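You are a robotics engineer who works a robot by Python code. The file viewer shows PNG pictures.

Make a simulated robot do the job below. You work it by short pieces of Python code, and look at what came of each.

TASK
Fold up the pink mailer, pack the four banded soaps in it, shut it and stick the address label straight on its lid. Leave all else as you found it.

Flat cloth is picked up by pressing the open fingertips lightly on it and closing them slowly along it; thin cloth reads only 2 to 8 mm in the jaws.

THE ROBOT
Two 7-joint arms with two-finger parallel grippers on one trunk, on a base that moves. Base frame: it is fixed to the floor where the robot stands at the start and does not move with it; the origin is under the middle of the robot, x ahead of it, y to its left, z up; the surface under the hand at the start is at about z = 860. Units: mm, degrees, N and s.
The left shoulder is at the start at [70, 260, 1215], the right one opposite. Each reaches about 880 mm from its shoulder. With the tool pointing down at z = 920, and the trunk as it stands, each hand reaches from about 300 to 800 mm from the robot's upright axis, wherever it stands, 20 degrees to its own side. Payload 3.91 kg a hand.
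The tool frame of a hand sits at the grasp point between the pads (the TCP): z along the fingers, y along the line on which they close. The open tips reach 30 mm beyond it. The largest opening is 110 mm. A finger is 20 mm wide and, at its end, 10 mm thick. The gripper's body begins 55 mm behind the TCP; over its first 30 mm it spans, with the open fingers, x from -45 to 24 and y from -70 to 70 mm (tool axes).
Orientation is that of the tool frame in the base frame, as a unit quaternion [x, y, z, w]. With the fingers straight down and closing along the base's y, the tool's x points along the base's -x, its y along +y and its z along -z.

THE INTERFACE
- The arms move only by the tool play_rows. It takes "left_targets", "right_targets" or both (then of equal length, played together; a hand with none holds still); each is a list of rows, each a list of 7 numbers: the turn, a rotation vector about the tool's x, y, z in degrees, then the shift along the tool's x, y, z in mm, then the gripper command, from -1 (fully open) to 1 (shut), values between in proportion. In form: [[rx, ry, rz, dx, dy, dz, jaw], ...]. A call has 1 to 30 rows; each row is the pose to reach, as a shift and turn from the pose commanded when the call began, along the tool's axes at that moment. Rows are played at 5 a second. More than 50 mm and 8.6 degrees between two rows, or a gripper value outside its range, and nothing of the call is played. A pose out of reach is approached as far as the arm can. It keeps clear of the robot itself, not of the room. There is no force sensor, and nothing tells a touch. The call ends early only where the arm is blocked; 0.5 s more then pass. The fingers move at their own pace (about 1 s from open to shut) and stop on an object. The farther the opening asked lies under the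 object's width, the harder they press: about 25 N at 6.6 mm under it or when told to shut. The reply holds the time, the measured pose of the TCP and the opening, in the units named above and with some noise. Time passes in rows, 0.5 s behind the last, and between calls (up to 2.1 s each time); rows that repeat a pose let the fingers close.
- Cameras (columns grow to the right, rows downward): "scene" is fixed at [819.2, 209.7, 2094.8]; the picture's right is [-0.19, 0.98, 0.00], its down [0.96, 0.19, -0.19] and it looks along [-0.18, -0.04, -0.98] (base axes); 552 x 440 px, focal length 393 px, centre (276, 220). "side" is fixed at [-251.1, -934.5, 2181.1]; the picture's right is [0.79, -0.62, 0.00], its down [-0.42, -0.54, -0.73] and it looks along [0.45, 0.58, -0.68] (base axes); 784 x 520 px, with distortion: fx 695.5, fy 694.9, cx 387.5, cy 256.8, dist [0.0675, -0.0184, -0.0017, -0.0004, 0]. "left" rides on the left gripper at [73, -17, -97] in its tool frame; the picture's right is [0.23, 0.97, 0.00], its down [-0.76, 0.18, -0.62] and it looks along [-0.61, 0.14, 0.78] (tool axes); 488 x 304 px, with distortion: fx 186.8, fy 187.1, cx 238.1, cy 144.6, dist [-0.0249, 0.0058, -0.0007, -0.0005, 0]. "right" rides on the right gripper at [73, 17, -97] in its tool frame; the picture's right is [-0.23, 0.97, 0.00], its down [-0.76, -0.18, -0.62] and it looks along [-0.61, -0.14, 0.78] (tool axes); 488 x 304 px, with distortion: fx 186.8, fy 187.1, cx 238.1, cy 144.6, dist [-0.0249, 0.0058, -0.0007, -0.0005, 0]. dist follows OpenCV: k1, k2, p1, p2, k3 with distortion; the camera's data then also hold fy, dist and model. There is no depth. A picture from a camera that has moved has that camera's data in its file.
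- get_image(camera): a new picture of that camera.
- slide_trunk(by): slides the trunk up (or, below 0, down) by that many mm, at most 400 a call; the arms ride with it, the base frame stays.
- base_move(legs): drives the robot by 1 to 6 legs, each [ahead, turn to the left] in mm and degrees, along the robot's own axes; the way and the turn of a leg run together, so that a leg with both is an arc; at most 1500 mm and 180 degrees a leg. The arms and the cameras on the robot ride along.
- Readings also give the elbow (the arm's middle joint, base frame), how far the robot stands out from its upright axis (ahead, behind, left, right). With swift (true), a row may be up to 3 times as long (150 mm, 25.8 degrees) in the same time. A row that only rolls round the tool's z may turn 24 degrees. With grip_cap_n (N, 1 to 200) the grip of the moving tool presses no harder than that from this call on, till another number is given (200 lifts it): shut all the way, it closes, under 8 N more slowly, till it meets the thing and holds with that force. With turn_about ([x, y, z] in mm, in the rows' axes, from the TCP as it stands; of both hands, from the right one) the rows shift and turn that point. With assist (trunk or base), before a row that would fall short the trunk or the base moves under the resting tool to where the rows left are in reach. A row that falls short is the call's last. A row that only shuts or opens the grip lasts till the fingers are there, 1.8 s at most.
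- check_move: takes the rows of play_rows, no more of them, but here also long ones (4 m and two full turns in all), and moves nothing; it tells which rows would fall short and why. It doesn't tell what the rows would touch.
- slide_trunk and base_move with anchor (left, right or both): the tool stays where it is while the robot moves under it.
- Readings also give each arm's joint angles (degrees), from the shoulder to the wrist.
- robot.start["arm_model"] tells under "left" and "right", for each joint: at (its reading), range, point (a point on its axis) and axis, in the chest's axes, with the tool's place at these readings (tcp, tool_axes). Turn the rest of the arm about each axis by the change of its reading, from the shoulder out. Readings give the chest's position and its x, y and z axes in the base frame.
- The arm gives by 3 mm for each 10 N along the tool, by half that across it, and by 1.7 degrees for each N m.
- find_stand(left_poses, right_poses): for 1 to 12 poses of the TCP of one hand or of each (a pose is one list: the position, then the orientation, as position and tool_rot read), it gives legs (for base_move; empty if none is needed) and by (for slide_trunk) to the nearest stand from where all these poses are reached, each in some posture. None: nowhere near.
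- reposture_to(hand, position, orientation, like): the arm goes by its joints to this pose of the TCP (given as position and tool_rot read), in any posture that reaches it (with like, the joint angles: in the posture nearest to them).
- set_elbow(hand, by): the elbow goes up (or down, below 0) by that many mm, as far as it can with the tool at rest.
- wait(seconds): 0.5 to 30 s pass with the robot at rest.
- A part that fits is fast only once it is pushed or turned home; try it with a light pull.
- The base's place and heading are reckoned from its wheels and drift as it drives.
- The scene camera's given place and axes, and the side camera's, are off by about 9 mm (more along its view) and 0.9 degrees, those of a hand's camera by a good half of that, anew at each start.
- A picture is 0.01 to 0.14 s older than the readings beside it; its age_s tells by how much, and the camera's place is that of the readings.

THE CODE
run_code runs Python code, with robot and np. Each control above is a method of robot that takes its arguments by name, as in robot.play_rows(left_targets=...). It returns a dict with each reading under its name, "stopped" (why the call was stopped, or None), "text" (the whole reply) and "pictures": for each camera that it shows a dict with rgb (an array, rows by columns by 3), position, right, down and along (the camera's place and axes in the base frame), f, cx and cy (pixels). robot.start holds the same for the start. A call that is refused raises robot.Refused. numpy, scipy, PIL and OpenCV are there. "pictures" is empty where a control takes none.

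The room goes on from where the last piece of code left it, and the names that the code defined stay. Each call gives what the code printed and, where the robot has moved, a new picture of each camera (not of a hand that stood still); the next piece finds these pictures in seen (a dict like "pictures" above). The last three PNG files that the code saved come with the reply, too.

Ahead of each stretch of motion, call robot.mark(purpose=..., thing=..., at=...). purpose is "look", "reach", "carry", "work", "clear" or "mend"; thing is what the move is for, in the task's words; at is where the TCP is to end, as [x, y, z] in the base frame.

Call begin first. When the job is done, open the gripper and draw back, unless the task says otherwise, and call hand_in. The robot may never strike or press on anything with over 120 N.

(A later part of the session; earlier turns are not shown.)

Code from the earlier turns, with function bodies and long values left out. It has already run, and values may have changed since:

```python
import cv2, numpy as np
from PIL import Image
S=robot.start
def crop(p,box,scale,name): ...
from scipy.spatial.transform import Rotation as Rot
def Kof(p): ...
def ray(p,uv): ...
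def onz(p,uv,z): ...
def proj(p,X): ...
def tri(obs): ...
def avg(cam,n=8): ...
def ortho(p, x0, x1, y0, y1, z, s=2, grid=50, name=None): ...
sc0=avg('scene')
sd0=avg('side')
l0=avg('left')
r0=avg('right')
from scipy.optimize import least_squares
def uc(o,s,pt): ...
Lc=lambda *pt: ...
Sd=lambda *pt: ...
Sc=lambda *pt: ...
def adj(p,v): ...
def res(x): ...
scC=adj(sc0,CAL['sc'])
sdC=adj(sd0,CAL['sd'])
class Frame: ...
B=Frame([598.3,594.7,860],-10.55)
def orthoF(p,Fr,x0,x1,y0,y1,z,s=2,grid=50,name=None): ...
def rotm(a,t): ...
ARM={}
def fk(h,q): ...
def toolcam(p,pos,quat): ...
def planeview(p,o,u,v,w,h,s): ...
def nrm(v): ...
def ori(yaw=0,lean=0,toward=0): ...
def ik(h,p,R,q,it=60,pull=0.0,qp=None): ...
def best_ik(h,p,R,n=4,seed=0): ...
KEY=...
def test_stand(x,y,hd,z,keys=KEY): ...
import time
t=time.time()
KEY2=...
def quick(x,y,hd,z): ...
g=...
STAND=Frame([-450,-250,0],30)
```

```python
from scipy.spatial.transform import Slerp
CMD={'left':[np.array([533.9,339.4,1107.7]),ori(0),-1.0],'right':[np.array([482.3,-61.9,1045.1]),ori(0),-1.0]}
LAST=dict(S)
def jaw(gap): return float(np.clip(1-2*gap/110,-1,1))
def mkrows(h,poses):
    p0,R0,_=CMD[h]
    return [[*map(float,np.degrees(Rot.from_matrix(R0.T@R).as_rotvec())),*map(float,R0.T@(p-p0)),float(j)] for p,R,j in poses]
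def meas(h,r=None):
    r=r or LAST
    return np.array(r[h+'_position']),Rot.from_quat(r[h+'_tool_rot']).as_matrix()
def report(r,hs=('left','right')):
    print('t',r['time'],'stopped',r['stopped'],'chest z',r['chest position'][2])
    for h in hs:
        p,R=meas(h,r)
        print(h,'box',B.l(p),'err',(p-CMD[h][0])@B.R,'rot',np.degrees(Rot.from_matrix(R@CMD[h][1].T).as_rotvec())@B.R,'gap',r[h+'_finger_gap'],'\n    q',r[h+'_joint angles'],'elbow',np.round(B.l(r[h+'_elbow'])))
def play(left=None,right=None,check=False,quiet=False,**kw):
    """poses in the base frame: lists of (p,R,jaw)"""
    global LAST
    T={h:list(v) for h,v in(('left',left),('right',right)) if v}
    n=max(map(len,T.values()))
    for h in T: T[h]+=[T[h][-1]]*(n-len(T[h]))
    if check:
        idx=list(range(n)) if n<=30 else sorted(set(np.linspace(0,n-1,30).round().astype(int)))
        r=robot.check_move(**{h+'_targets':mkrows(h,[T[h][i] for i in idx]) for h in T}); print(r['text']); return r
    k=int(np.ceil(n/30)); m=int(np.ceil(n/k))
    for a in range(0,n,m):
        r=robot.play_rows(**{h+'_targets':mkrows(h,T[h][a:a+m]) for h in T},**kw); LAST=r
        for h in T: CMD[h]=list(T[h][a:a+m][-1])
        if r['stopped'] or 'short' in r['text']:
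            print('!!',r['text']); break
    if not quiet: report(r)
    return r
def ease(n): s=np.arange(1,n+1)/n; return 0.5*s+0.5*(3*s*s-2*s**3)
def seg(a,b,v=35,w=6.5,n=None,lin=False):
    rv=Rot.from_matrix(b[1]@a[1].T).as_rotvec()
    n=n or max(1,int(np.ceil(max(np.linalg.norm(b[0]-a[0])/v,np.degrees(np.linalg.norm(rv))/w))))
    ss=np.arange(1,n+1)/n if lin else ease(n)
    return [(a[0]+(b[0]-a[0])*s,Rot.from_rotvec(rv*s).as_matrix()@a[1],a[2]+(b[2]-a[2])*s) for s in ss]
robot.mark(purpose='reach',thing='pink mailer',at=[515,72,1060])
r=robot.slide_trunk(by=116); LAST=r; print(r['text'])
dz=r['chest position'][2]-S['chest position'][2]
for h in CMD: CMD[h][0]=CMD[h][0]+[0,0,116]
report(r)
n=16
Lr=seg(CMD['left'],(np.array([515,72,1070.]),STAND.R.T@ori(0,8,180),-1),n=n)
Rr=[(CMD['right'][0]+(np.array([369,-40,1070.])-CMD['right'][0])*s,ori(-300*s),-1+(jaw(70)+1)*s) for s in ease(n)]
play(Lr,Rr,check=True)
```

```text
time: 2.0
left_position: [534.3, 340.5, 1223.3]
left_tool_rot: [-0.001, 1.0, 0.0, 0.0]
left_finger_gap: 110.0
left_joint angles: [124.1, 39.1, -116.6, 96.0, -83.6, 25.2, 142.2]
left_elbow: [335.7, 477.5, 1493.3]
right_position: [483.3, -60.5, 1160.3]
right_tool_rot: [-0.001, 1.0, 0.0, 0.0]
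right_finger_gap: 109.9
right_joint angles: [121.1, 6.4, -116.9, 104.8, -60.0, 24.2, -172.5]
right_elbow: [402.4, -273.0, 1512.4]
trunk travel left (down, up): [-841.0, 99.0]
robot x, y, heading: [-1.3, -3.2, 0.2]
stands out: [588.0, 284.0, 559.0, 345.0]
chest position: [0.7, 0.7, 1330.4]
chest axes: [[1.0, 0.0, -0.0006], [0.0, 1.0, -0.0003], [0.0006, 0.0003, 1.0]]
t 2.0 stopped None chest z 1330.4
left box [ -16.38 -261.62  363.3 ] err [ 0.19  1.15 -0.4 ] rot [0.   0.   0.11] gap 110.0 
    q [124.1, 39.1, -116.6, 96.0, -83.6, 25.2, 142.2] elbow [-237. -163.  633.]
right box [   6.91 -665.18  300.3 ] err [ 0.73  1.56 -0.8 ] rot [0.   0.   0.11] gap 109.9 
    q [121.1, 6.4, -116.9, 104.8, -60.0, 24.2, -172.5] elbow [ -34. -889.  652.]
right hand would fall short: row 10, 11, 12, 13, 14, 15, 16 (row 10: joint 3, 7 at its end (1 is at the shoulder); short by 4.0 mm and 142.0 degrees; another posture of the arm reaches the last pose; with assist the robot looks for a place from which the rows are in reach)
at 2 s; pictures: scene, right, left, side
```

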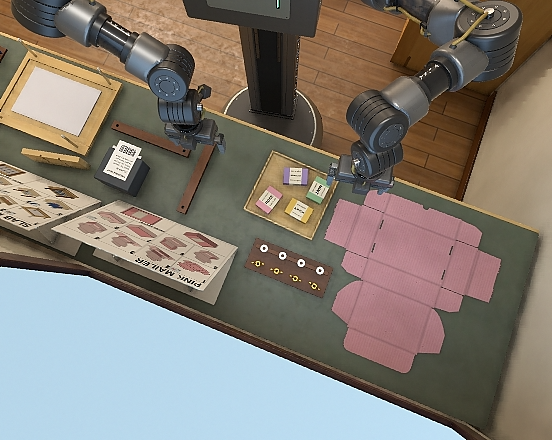

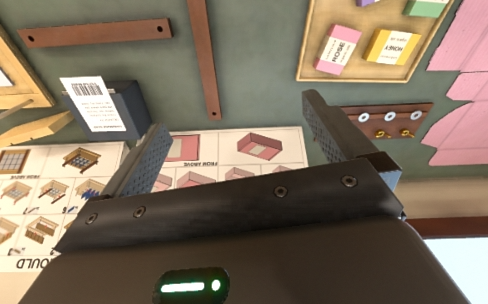

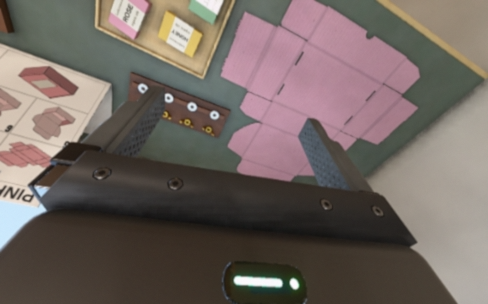

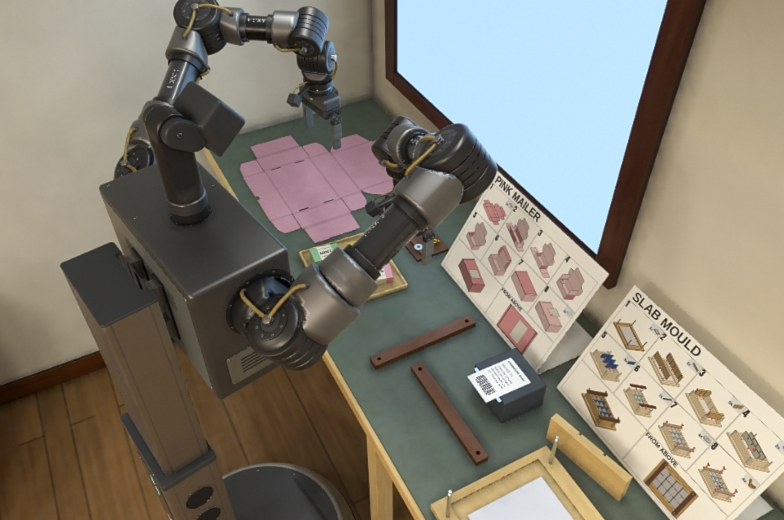

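```python
sc1=avg('scene'); sd1=avg('side'); l1=avg('left'); r1=avg('right'); RD1=dict(LAST)
def mkrows(h,poses):
    p0,R0,_=CMD[h]; out=[]; prev=np.zeros(3)
    for p,R,j in poses:
        v=np.degrees(Rot.from_matrix(R0.T@R).as_rotvec()); m=np.linalg.norm(v)
        if m>1:
            v2=v*(m-360)/m
            if np.linalg.norm(v2-prev)<np.linalg.norm(v-prev): v=v2
        prev=v; out.append([*map(float,v),*map(float,R0.T@(p-p0)),float(j)])
    return out
CMD['left'][0]=np.array([534.2,340.2,1223.4]); CMD['right'][0]=np.array([483.0,-60.9,1160.6])
n=18
Lr=seg(CMD['left'],(np.array([515,72,1070.]),STAND.R.T@ori(0,8,180),-1),n=n)
Rr=[(CMD['right'][0]+(np.array([369,-40,1070.])-CMD['right'][0])*s,ori(-300*s),-1+(jaw(70)+1)*s) for s in ease(n)]
play(Lr,Rr,check=True)
crop(r1,(30,50,190,160),7,'a.png')
crop(sd1,(450,330,570,440),9,'b.png')
crop(sc1,(85,125,165,205),12,'c.png')
```

```text
every row is in reach
at 2 s; pictures: scene, side, a.png, b.png, c.png
```

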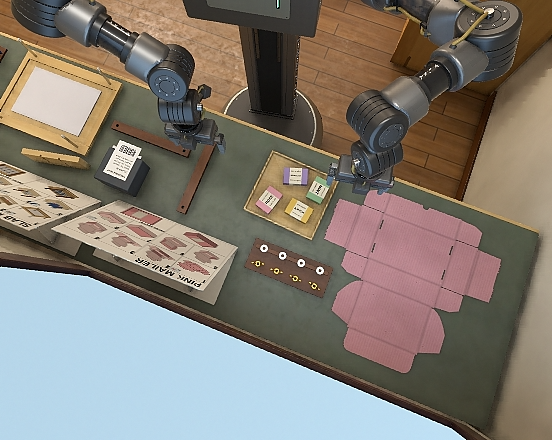

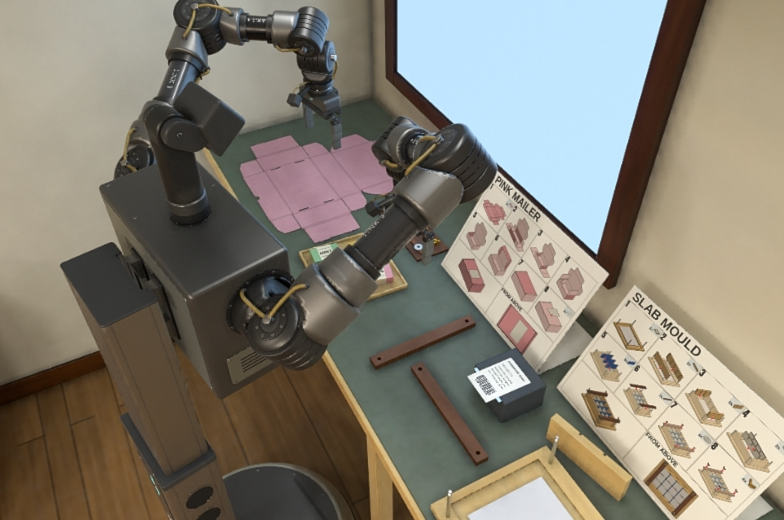

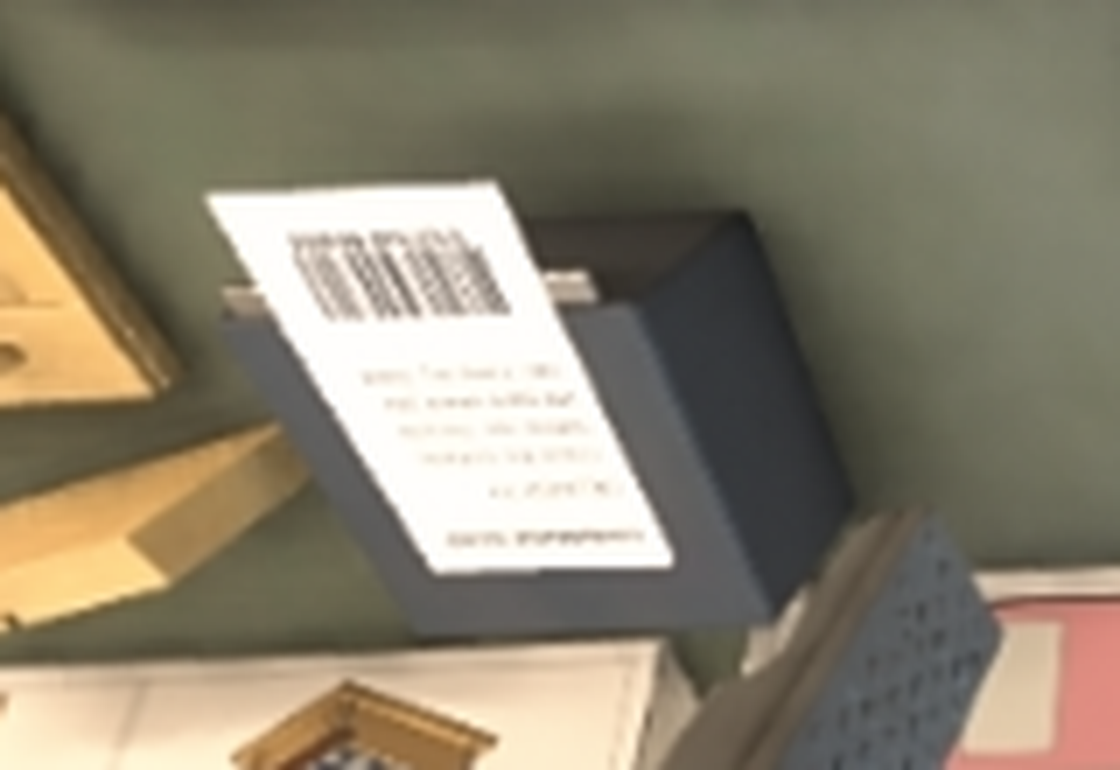

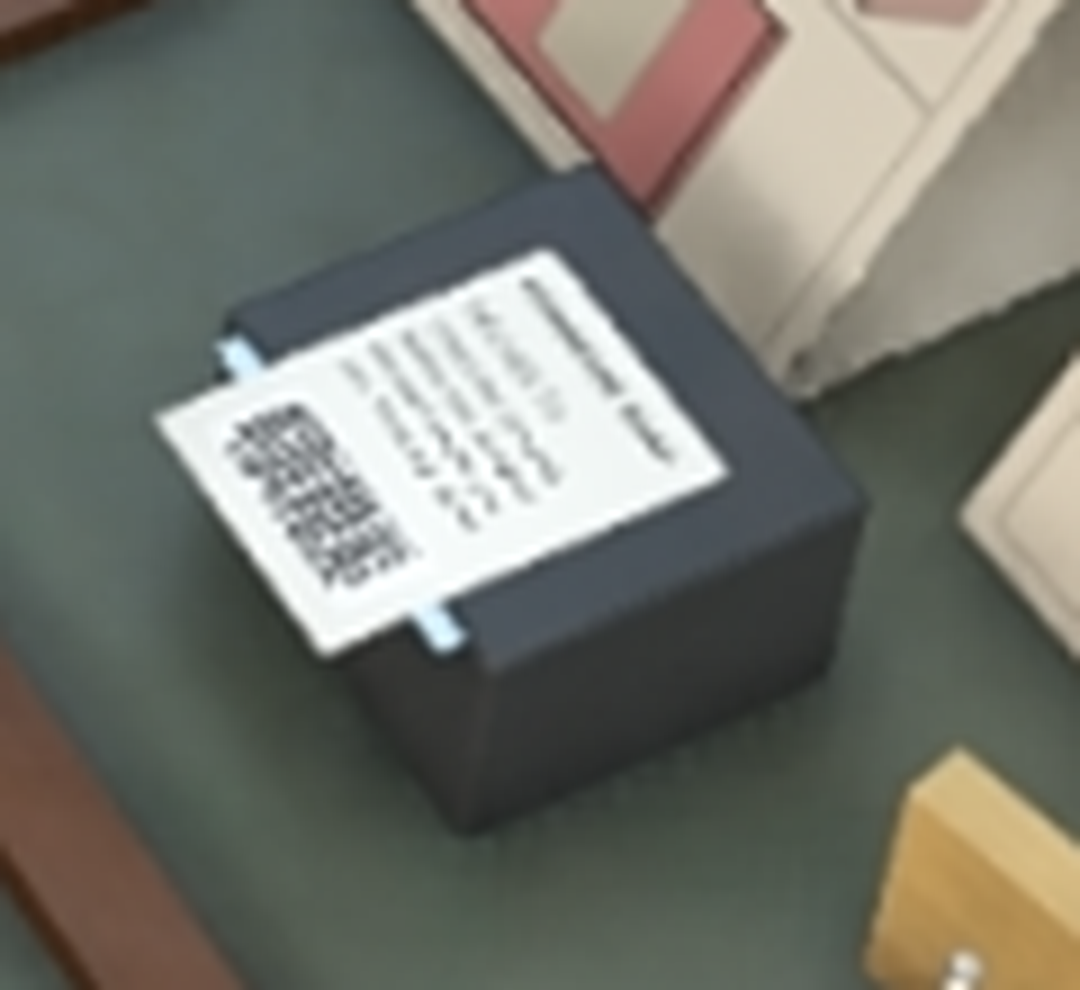

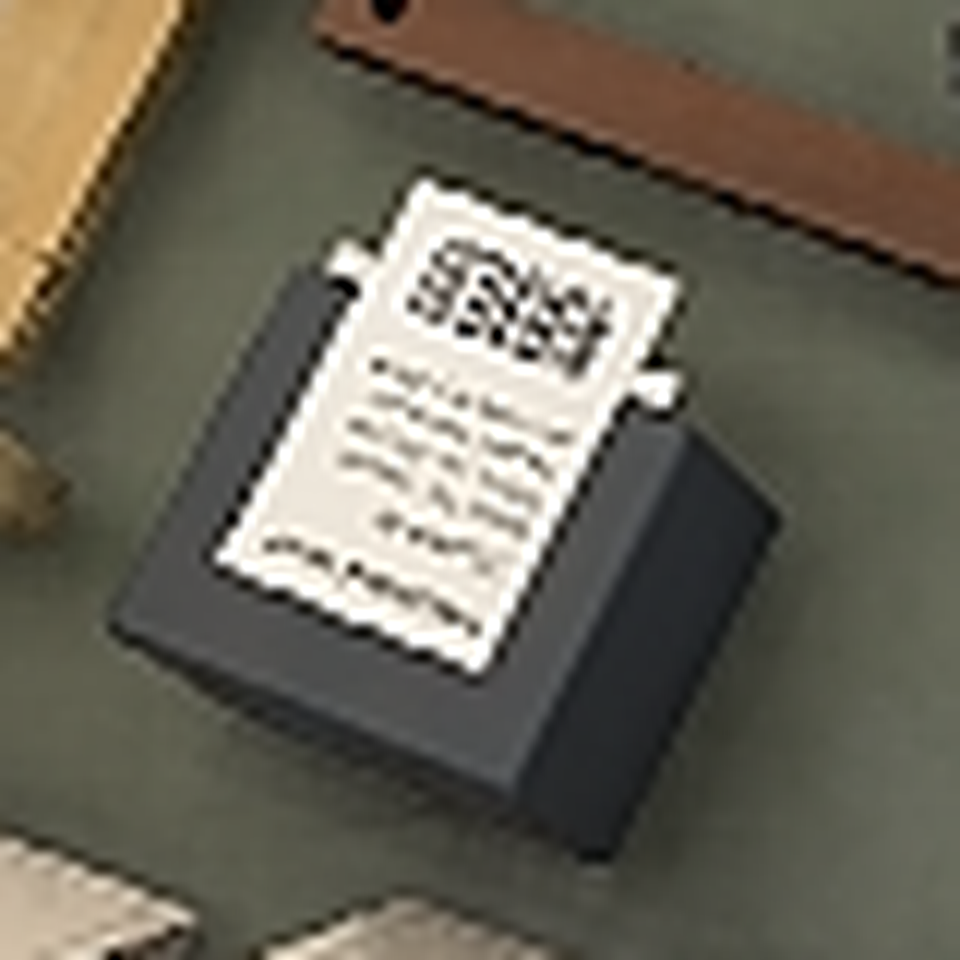

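```python
robot.mark(purpose='reach',thing='pink mailer',at=[515,72,1070])
r=play(Lr,Rr,swift=True); print(r['text'])
```

```text
t 6.7 stopped None chest z 1330.8
left box [  14.38 -530.54  211.1 ] err [ 0.57 -1.42  1.1 ] rot [ 0.14  0.03 -0.21] gap 110.0 
    q [108.1, 9.6, -117.9, 103.5, -58.4, 4.8, 152.8] elbow [-106. -324.  572.]
right box [-109.03 -666.94  211.2 ] err [ 0.18 -0.98  1.2 ] rot [-0.03 -0.32  0.  ] gap 70.1 
    q [104.7, 2.8, -106.3, 124.0, -69.2, 3.6, 149.7] elbow [  -4. -859.  558.]
time: 6.7
left_position: [515.3, 70.5, 1071.1]
left_tool_rot: [0.26, 0.963, -0.017, 0.067]
left_finger_gap: 110.0
left_joint angles: [108.1, 9.6, -117.9, 103.5, -58.4, 4.8, 152.8]
left_elbow: [435.2, 295.4, 1432.5]
right_position: [369.0, -41.0, 1071.2]
right_tool_rot: [-0.5, 0.866, -0.002, 0.002]
right_finger_gap: 70.1
right_joint angles: [104.7, 2.8, -106.3, 124.0, -69.2, 3.6, 149.7]
right_elbow: [437.2, -248.9, 1418.5]
left joints allow a turn about the tool's z of: [330.0, -20.0]
right joints allow a turn about the tool's z of: [20.0, -320.0]
trunk travel left (down, up): [-841.0, 99.0]
robot x, y, heading: [-1.3, -3.2, 0.2]
stands out: [560.0, 284.0, 364.0, 327.0]
chest position: [0.2, 0.3, 1330.8]
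chest axes: [[1.0, 0.0, -0.0001], [0.0, 1.0, 0.0], [0.0001, 0.0, 1.0]]
at 7 s; pictures: scene, right, left, side
```

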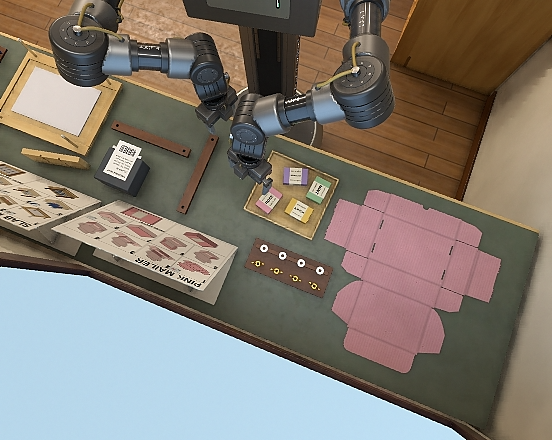

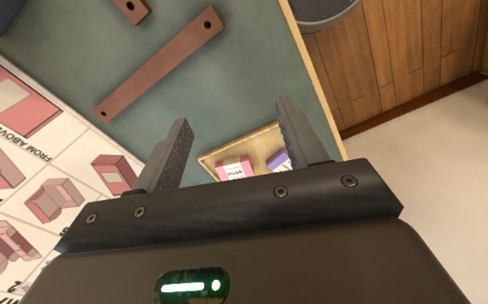

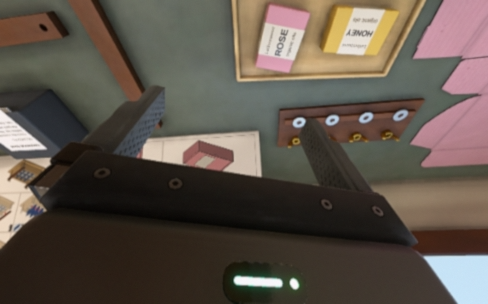

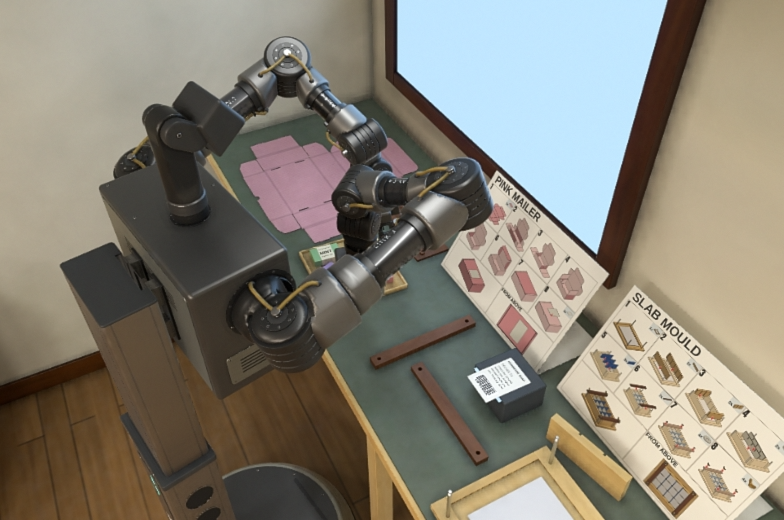

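```python
sc2=avg('scene'); sd2=avg('side'); l2=avg('left'); r2=avg('right'); RD2=dict(LAST)
x,y,hd=LAST['robot x, y, heading']; p0=B.l([x,y,860])[:2]; h0=hd-B.ang
def drive(p,h,legs):
    p=np.array(p,float); tr=[]
    for d,t in legs:
        for k in range(50):
            hm=np.radians(h+t/100); p=p+d/50*np.array([np.cos(hm),np.sin(hm)]); h+=t/50; tr.append((*p,h))
    return np.array(tr)
f=lambda v:[[0,v[0]],[v[1],0],[250,30-h0-v[0]]]
o=least_squares(lambda v:drive(p0,h0,f(v))[-1,:2]-[-450,-250],[90,240]); legs=[[float(a),float(b)] for a,b in f(o.x)]
tr=drive(p0,h0,legs); print(legs)
for nm,(a,b) in dict(elbow=(435,295),hand=(560,70)).items():
    print(nm,(tr[:,1]+a*np.sin(np.radians(tr[:,2]))+b*np.cos(np.radians(tr[:,2]))).max())
robot.mark(purpose='reach',thing='pink mailer',at=[float(v) for v in B.w([-40,70,210])])
r=robot.base_move(legs=legs); LAST=r; print(r['text'])
```

```text
[[0.0, 93.71539134640055], [240.5596997654759, 0.0], [250.0, -74.46539134640055]]
elbow 236.66543681641897
hand 201.7828456927518
time: 16.1
left_position: [561.0, 682.6, 1070.6]
left_tool_rot: [0.089, 0.994, -0.006, 0.069]
left_finger_gap: 110.0
left_joint angles: [108.0, 9.9, -117.6, 103.8, -58.6, 4.5, 152.8]
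left_elbow: [407.4, 866.3, 1435.2]
right_position: [461.1, 526.6, 1071.6]
right_tool_rot: [-0.643, 0.766, -0.002, 0.001]
right_finger_gap: 70.4
right_joint angles: [104.7, 2.9, -106.3, 124.2, -69.3, 3.5, 149.8]
right_elbow: [597.5, 356.1, 1417.5]
trunk travel left (down, up): [-841.0, 99.0]
robot x, y, heading: [99.8, 438.4, 19.8]
stands out: [560.0, 284.0, 365.0, 328.0]
chest position: [99.9, 439.8, 1331.5]
chest axes: [[0.9402, 0.3408, -0.0004], [-0.3408, 0.9402, 0.0005], [0.0005, -0.0003, 1.0]]
at 16 s; pictures: scene, right, left, side
```

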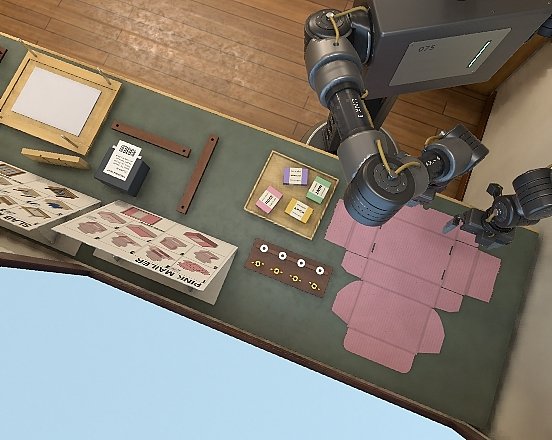

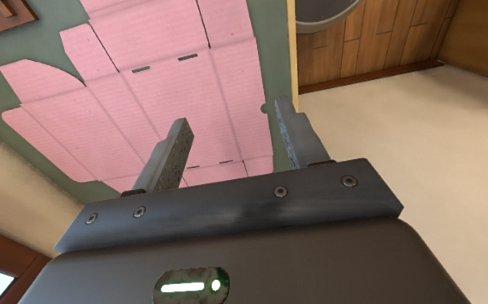

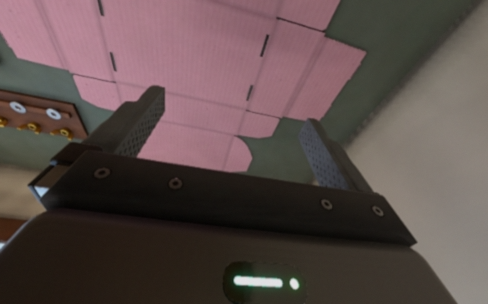

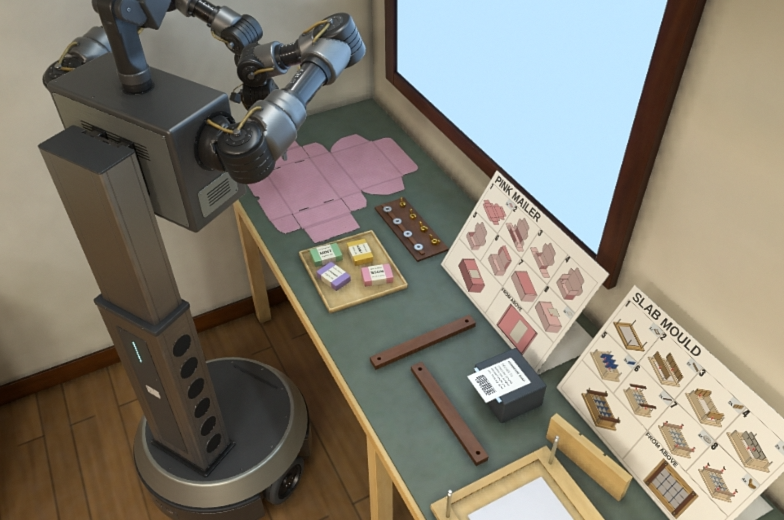

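```python
sc3=avg('scene'); sd3=avg('side'); l3=avg('left'); r3=avg('right'); RD3=dict(LAST)
def cropg(p,box,scale,name,gain=1.0):
    a=np.clip(p['rgb'].astype(float)*gain,0,255).astype(np.uint8)
    im=Image.fromarray(a).crop(box); im=im.resize((int(im.width*scale),int(im.height*scale)),Image.BICUBIC); im.save(name)
cropg(r3,(0,0,360,230),4,'a.png')
cropg(l3,(0,0,380,210),4,'b.png',1.4)
cropg(l1,(80,0,440,200),4,'c.png',1.2)
```

```text
at 16 s; pictures: a.png, b.png, c.png
```

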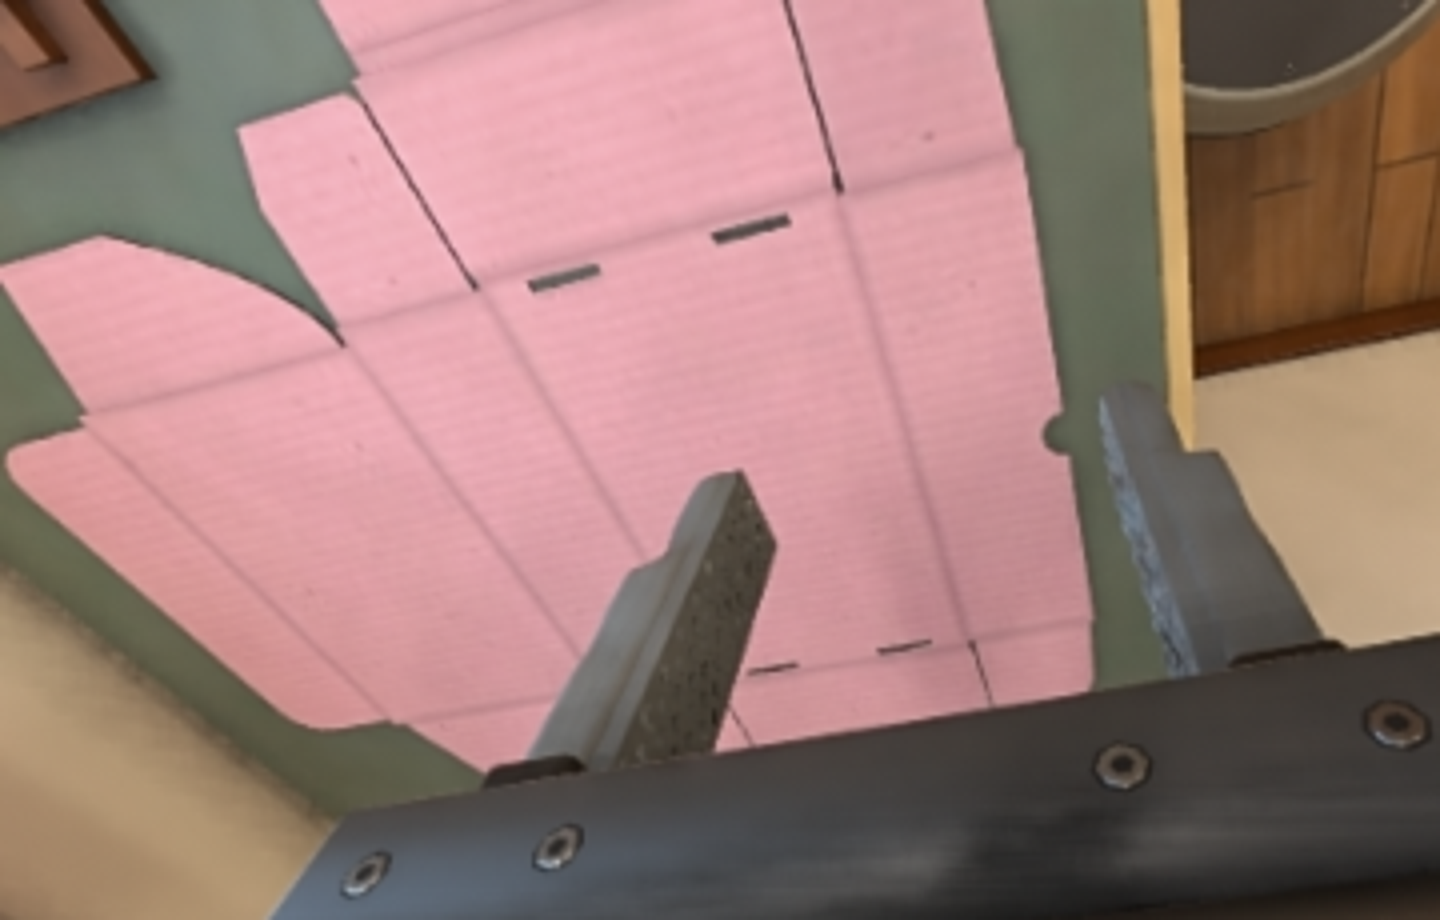

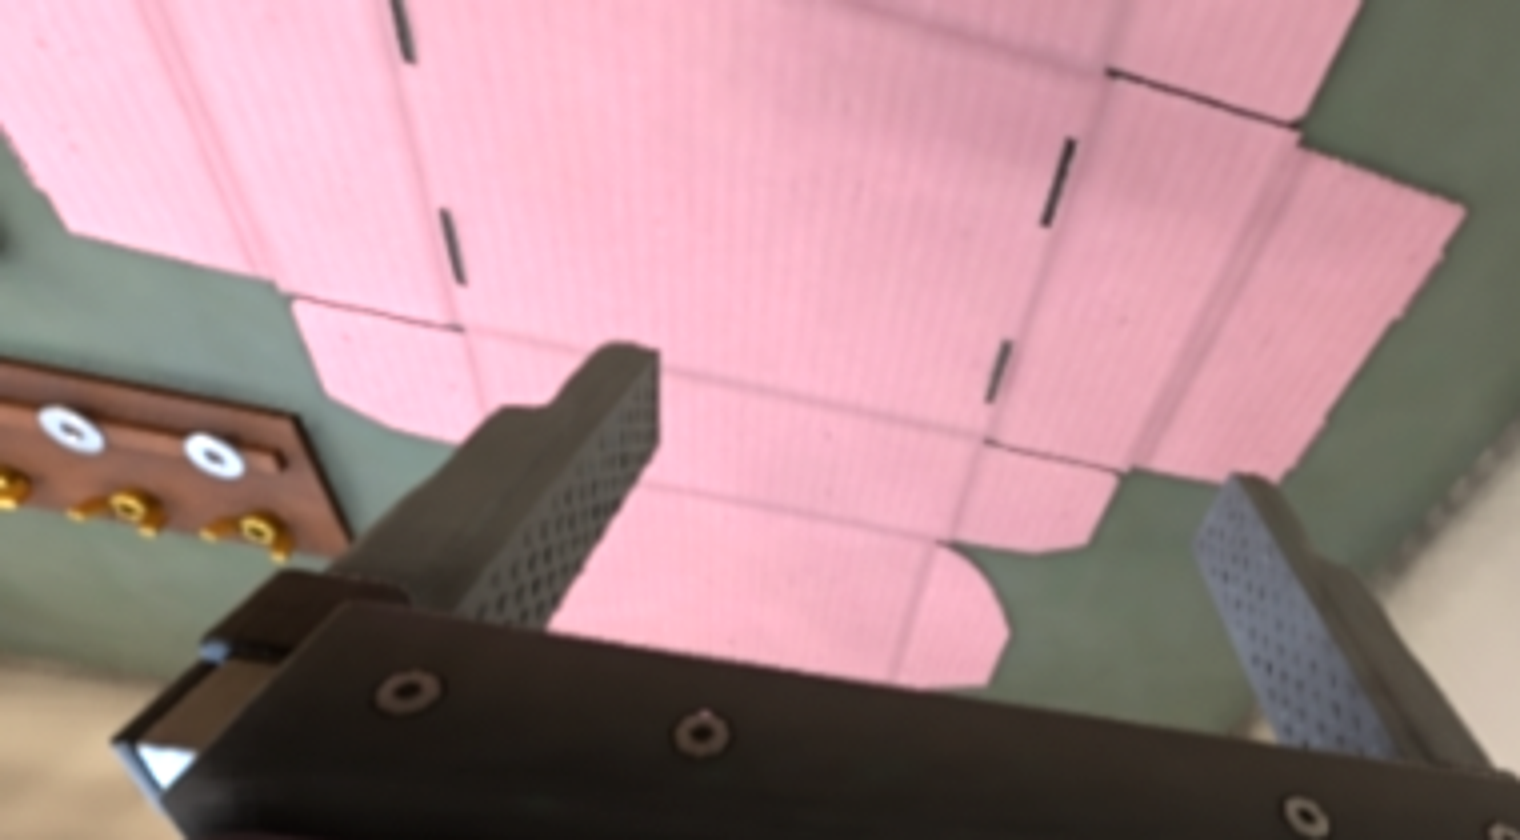

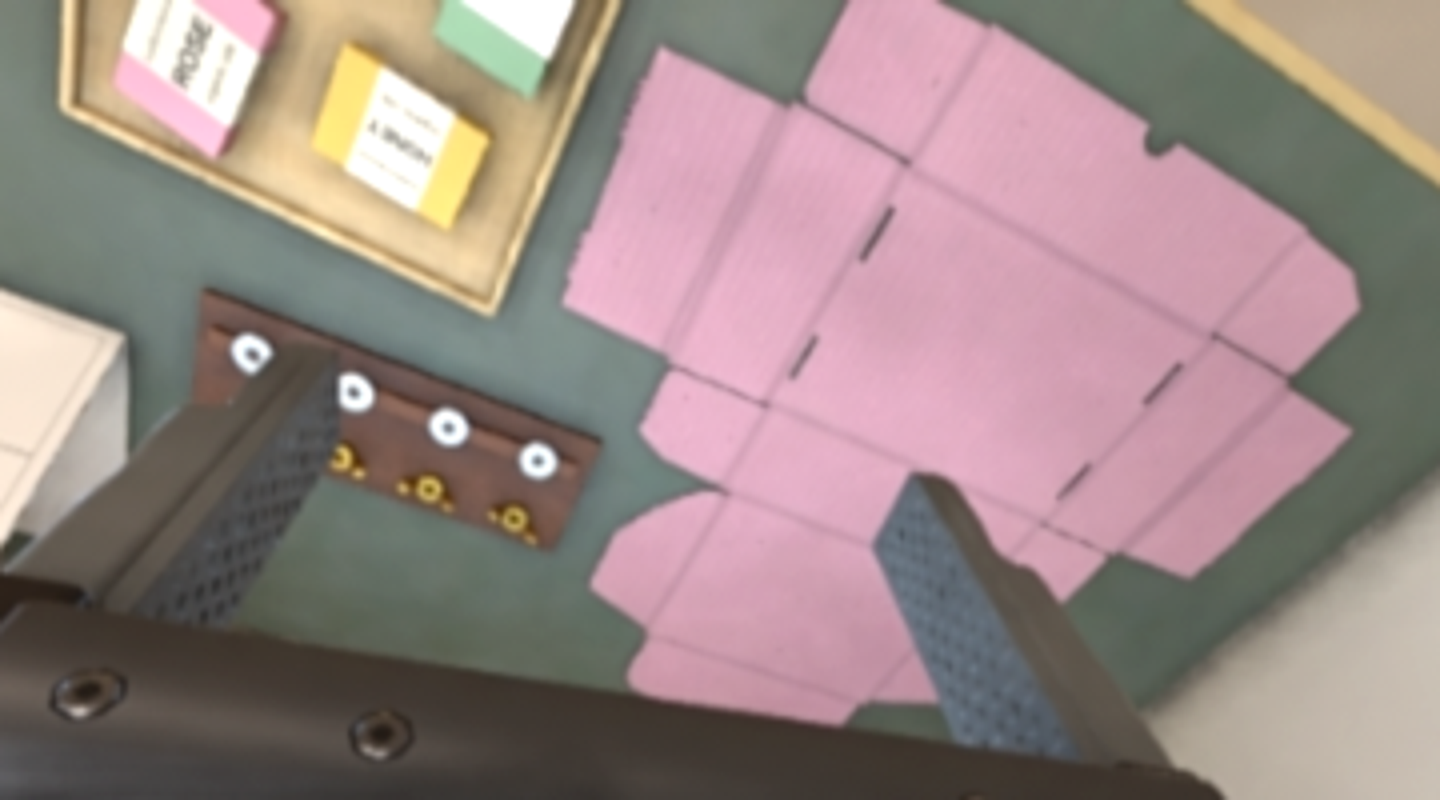

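```python
for h,ps in(('left',(l0,l1,l2,l3)),('right',(r0,r1,r2,r3))):
    for p,rd in zip(ps,(S,RD1,RD2,RD3)):
        t=toolcam(p,rd[h+'_position'],rd[h+'_tool_rot']); print(h,t['position'],np.round(t['along'],4).tolist(),np.round(t['right'],4).tolist())
cropg(r1,(270,0,488,190),6,'a.png')
cropg(l2,(220,0,488,180),5,'b.png',1.3)
cropg(r2,(60,0,400,240),4,'c.png')
```

```text
left [ 71.83 -16.46 -97.3 ] [-0.6063, 0.1396, 0.783] [0.2255, 0.9743, 0.0009]
left [ 72.13 -17.26 -97.7 ] [-0.6073, 0.1383, 0.7823] [0.2247, 0.9745, 0.0021]
left [ 73.99 -16.54 -96.16] [-0.6044, 0.1421, 0.7838] [0.2281, 0.9736, -0.0005]
left [ 72.78 -16.44 -98.1 ] [-0.6074, 0.1411, 0.7816] [0.2273, 0.9738, 0.0007]
right [ 73.67  16.85 -97.6 ] [-0.6072, -0.1428, 0.7816] [-0.229, 0.9734, -0.0001]
right [ 72.56  17.95 -97.7 ] [-0.6048, -0.1427, 0.7835] [-0.2284, 0.9735, 0.0011]
right [ 72.37  16.27 -96.2 ] [-0.6052, -0.1409, 0.7836] [-0.2256, 0.9743, 0.0011]
right [ 73.83  16.97 -95.2 ] [-0.608, -0.1428, 0.7809] [-0.2287, 0.9735, 0.0001]
at 16 s; pictures: a.png, b.png, c.png
```

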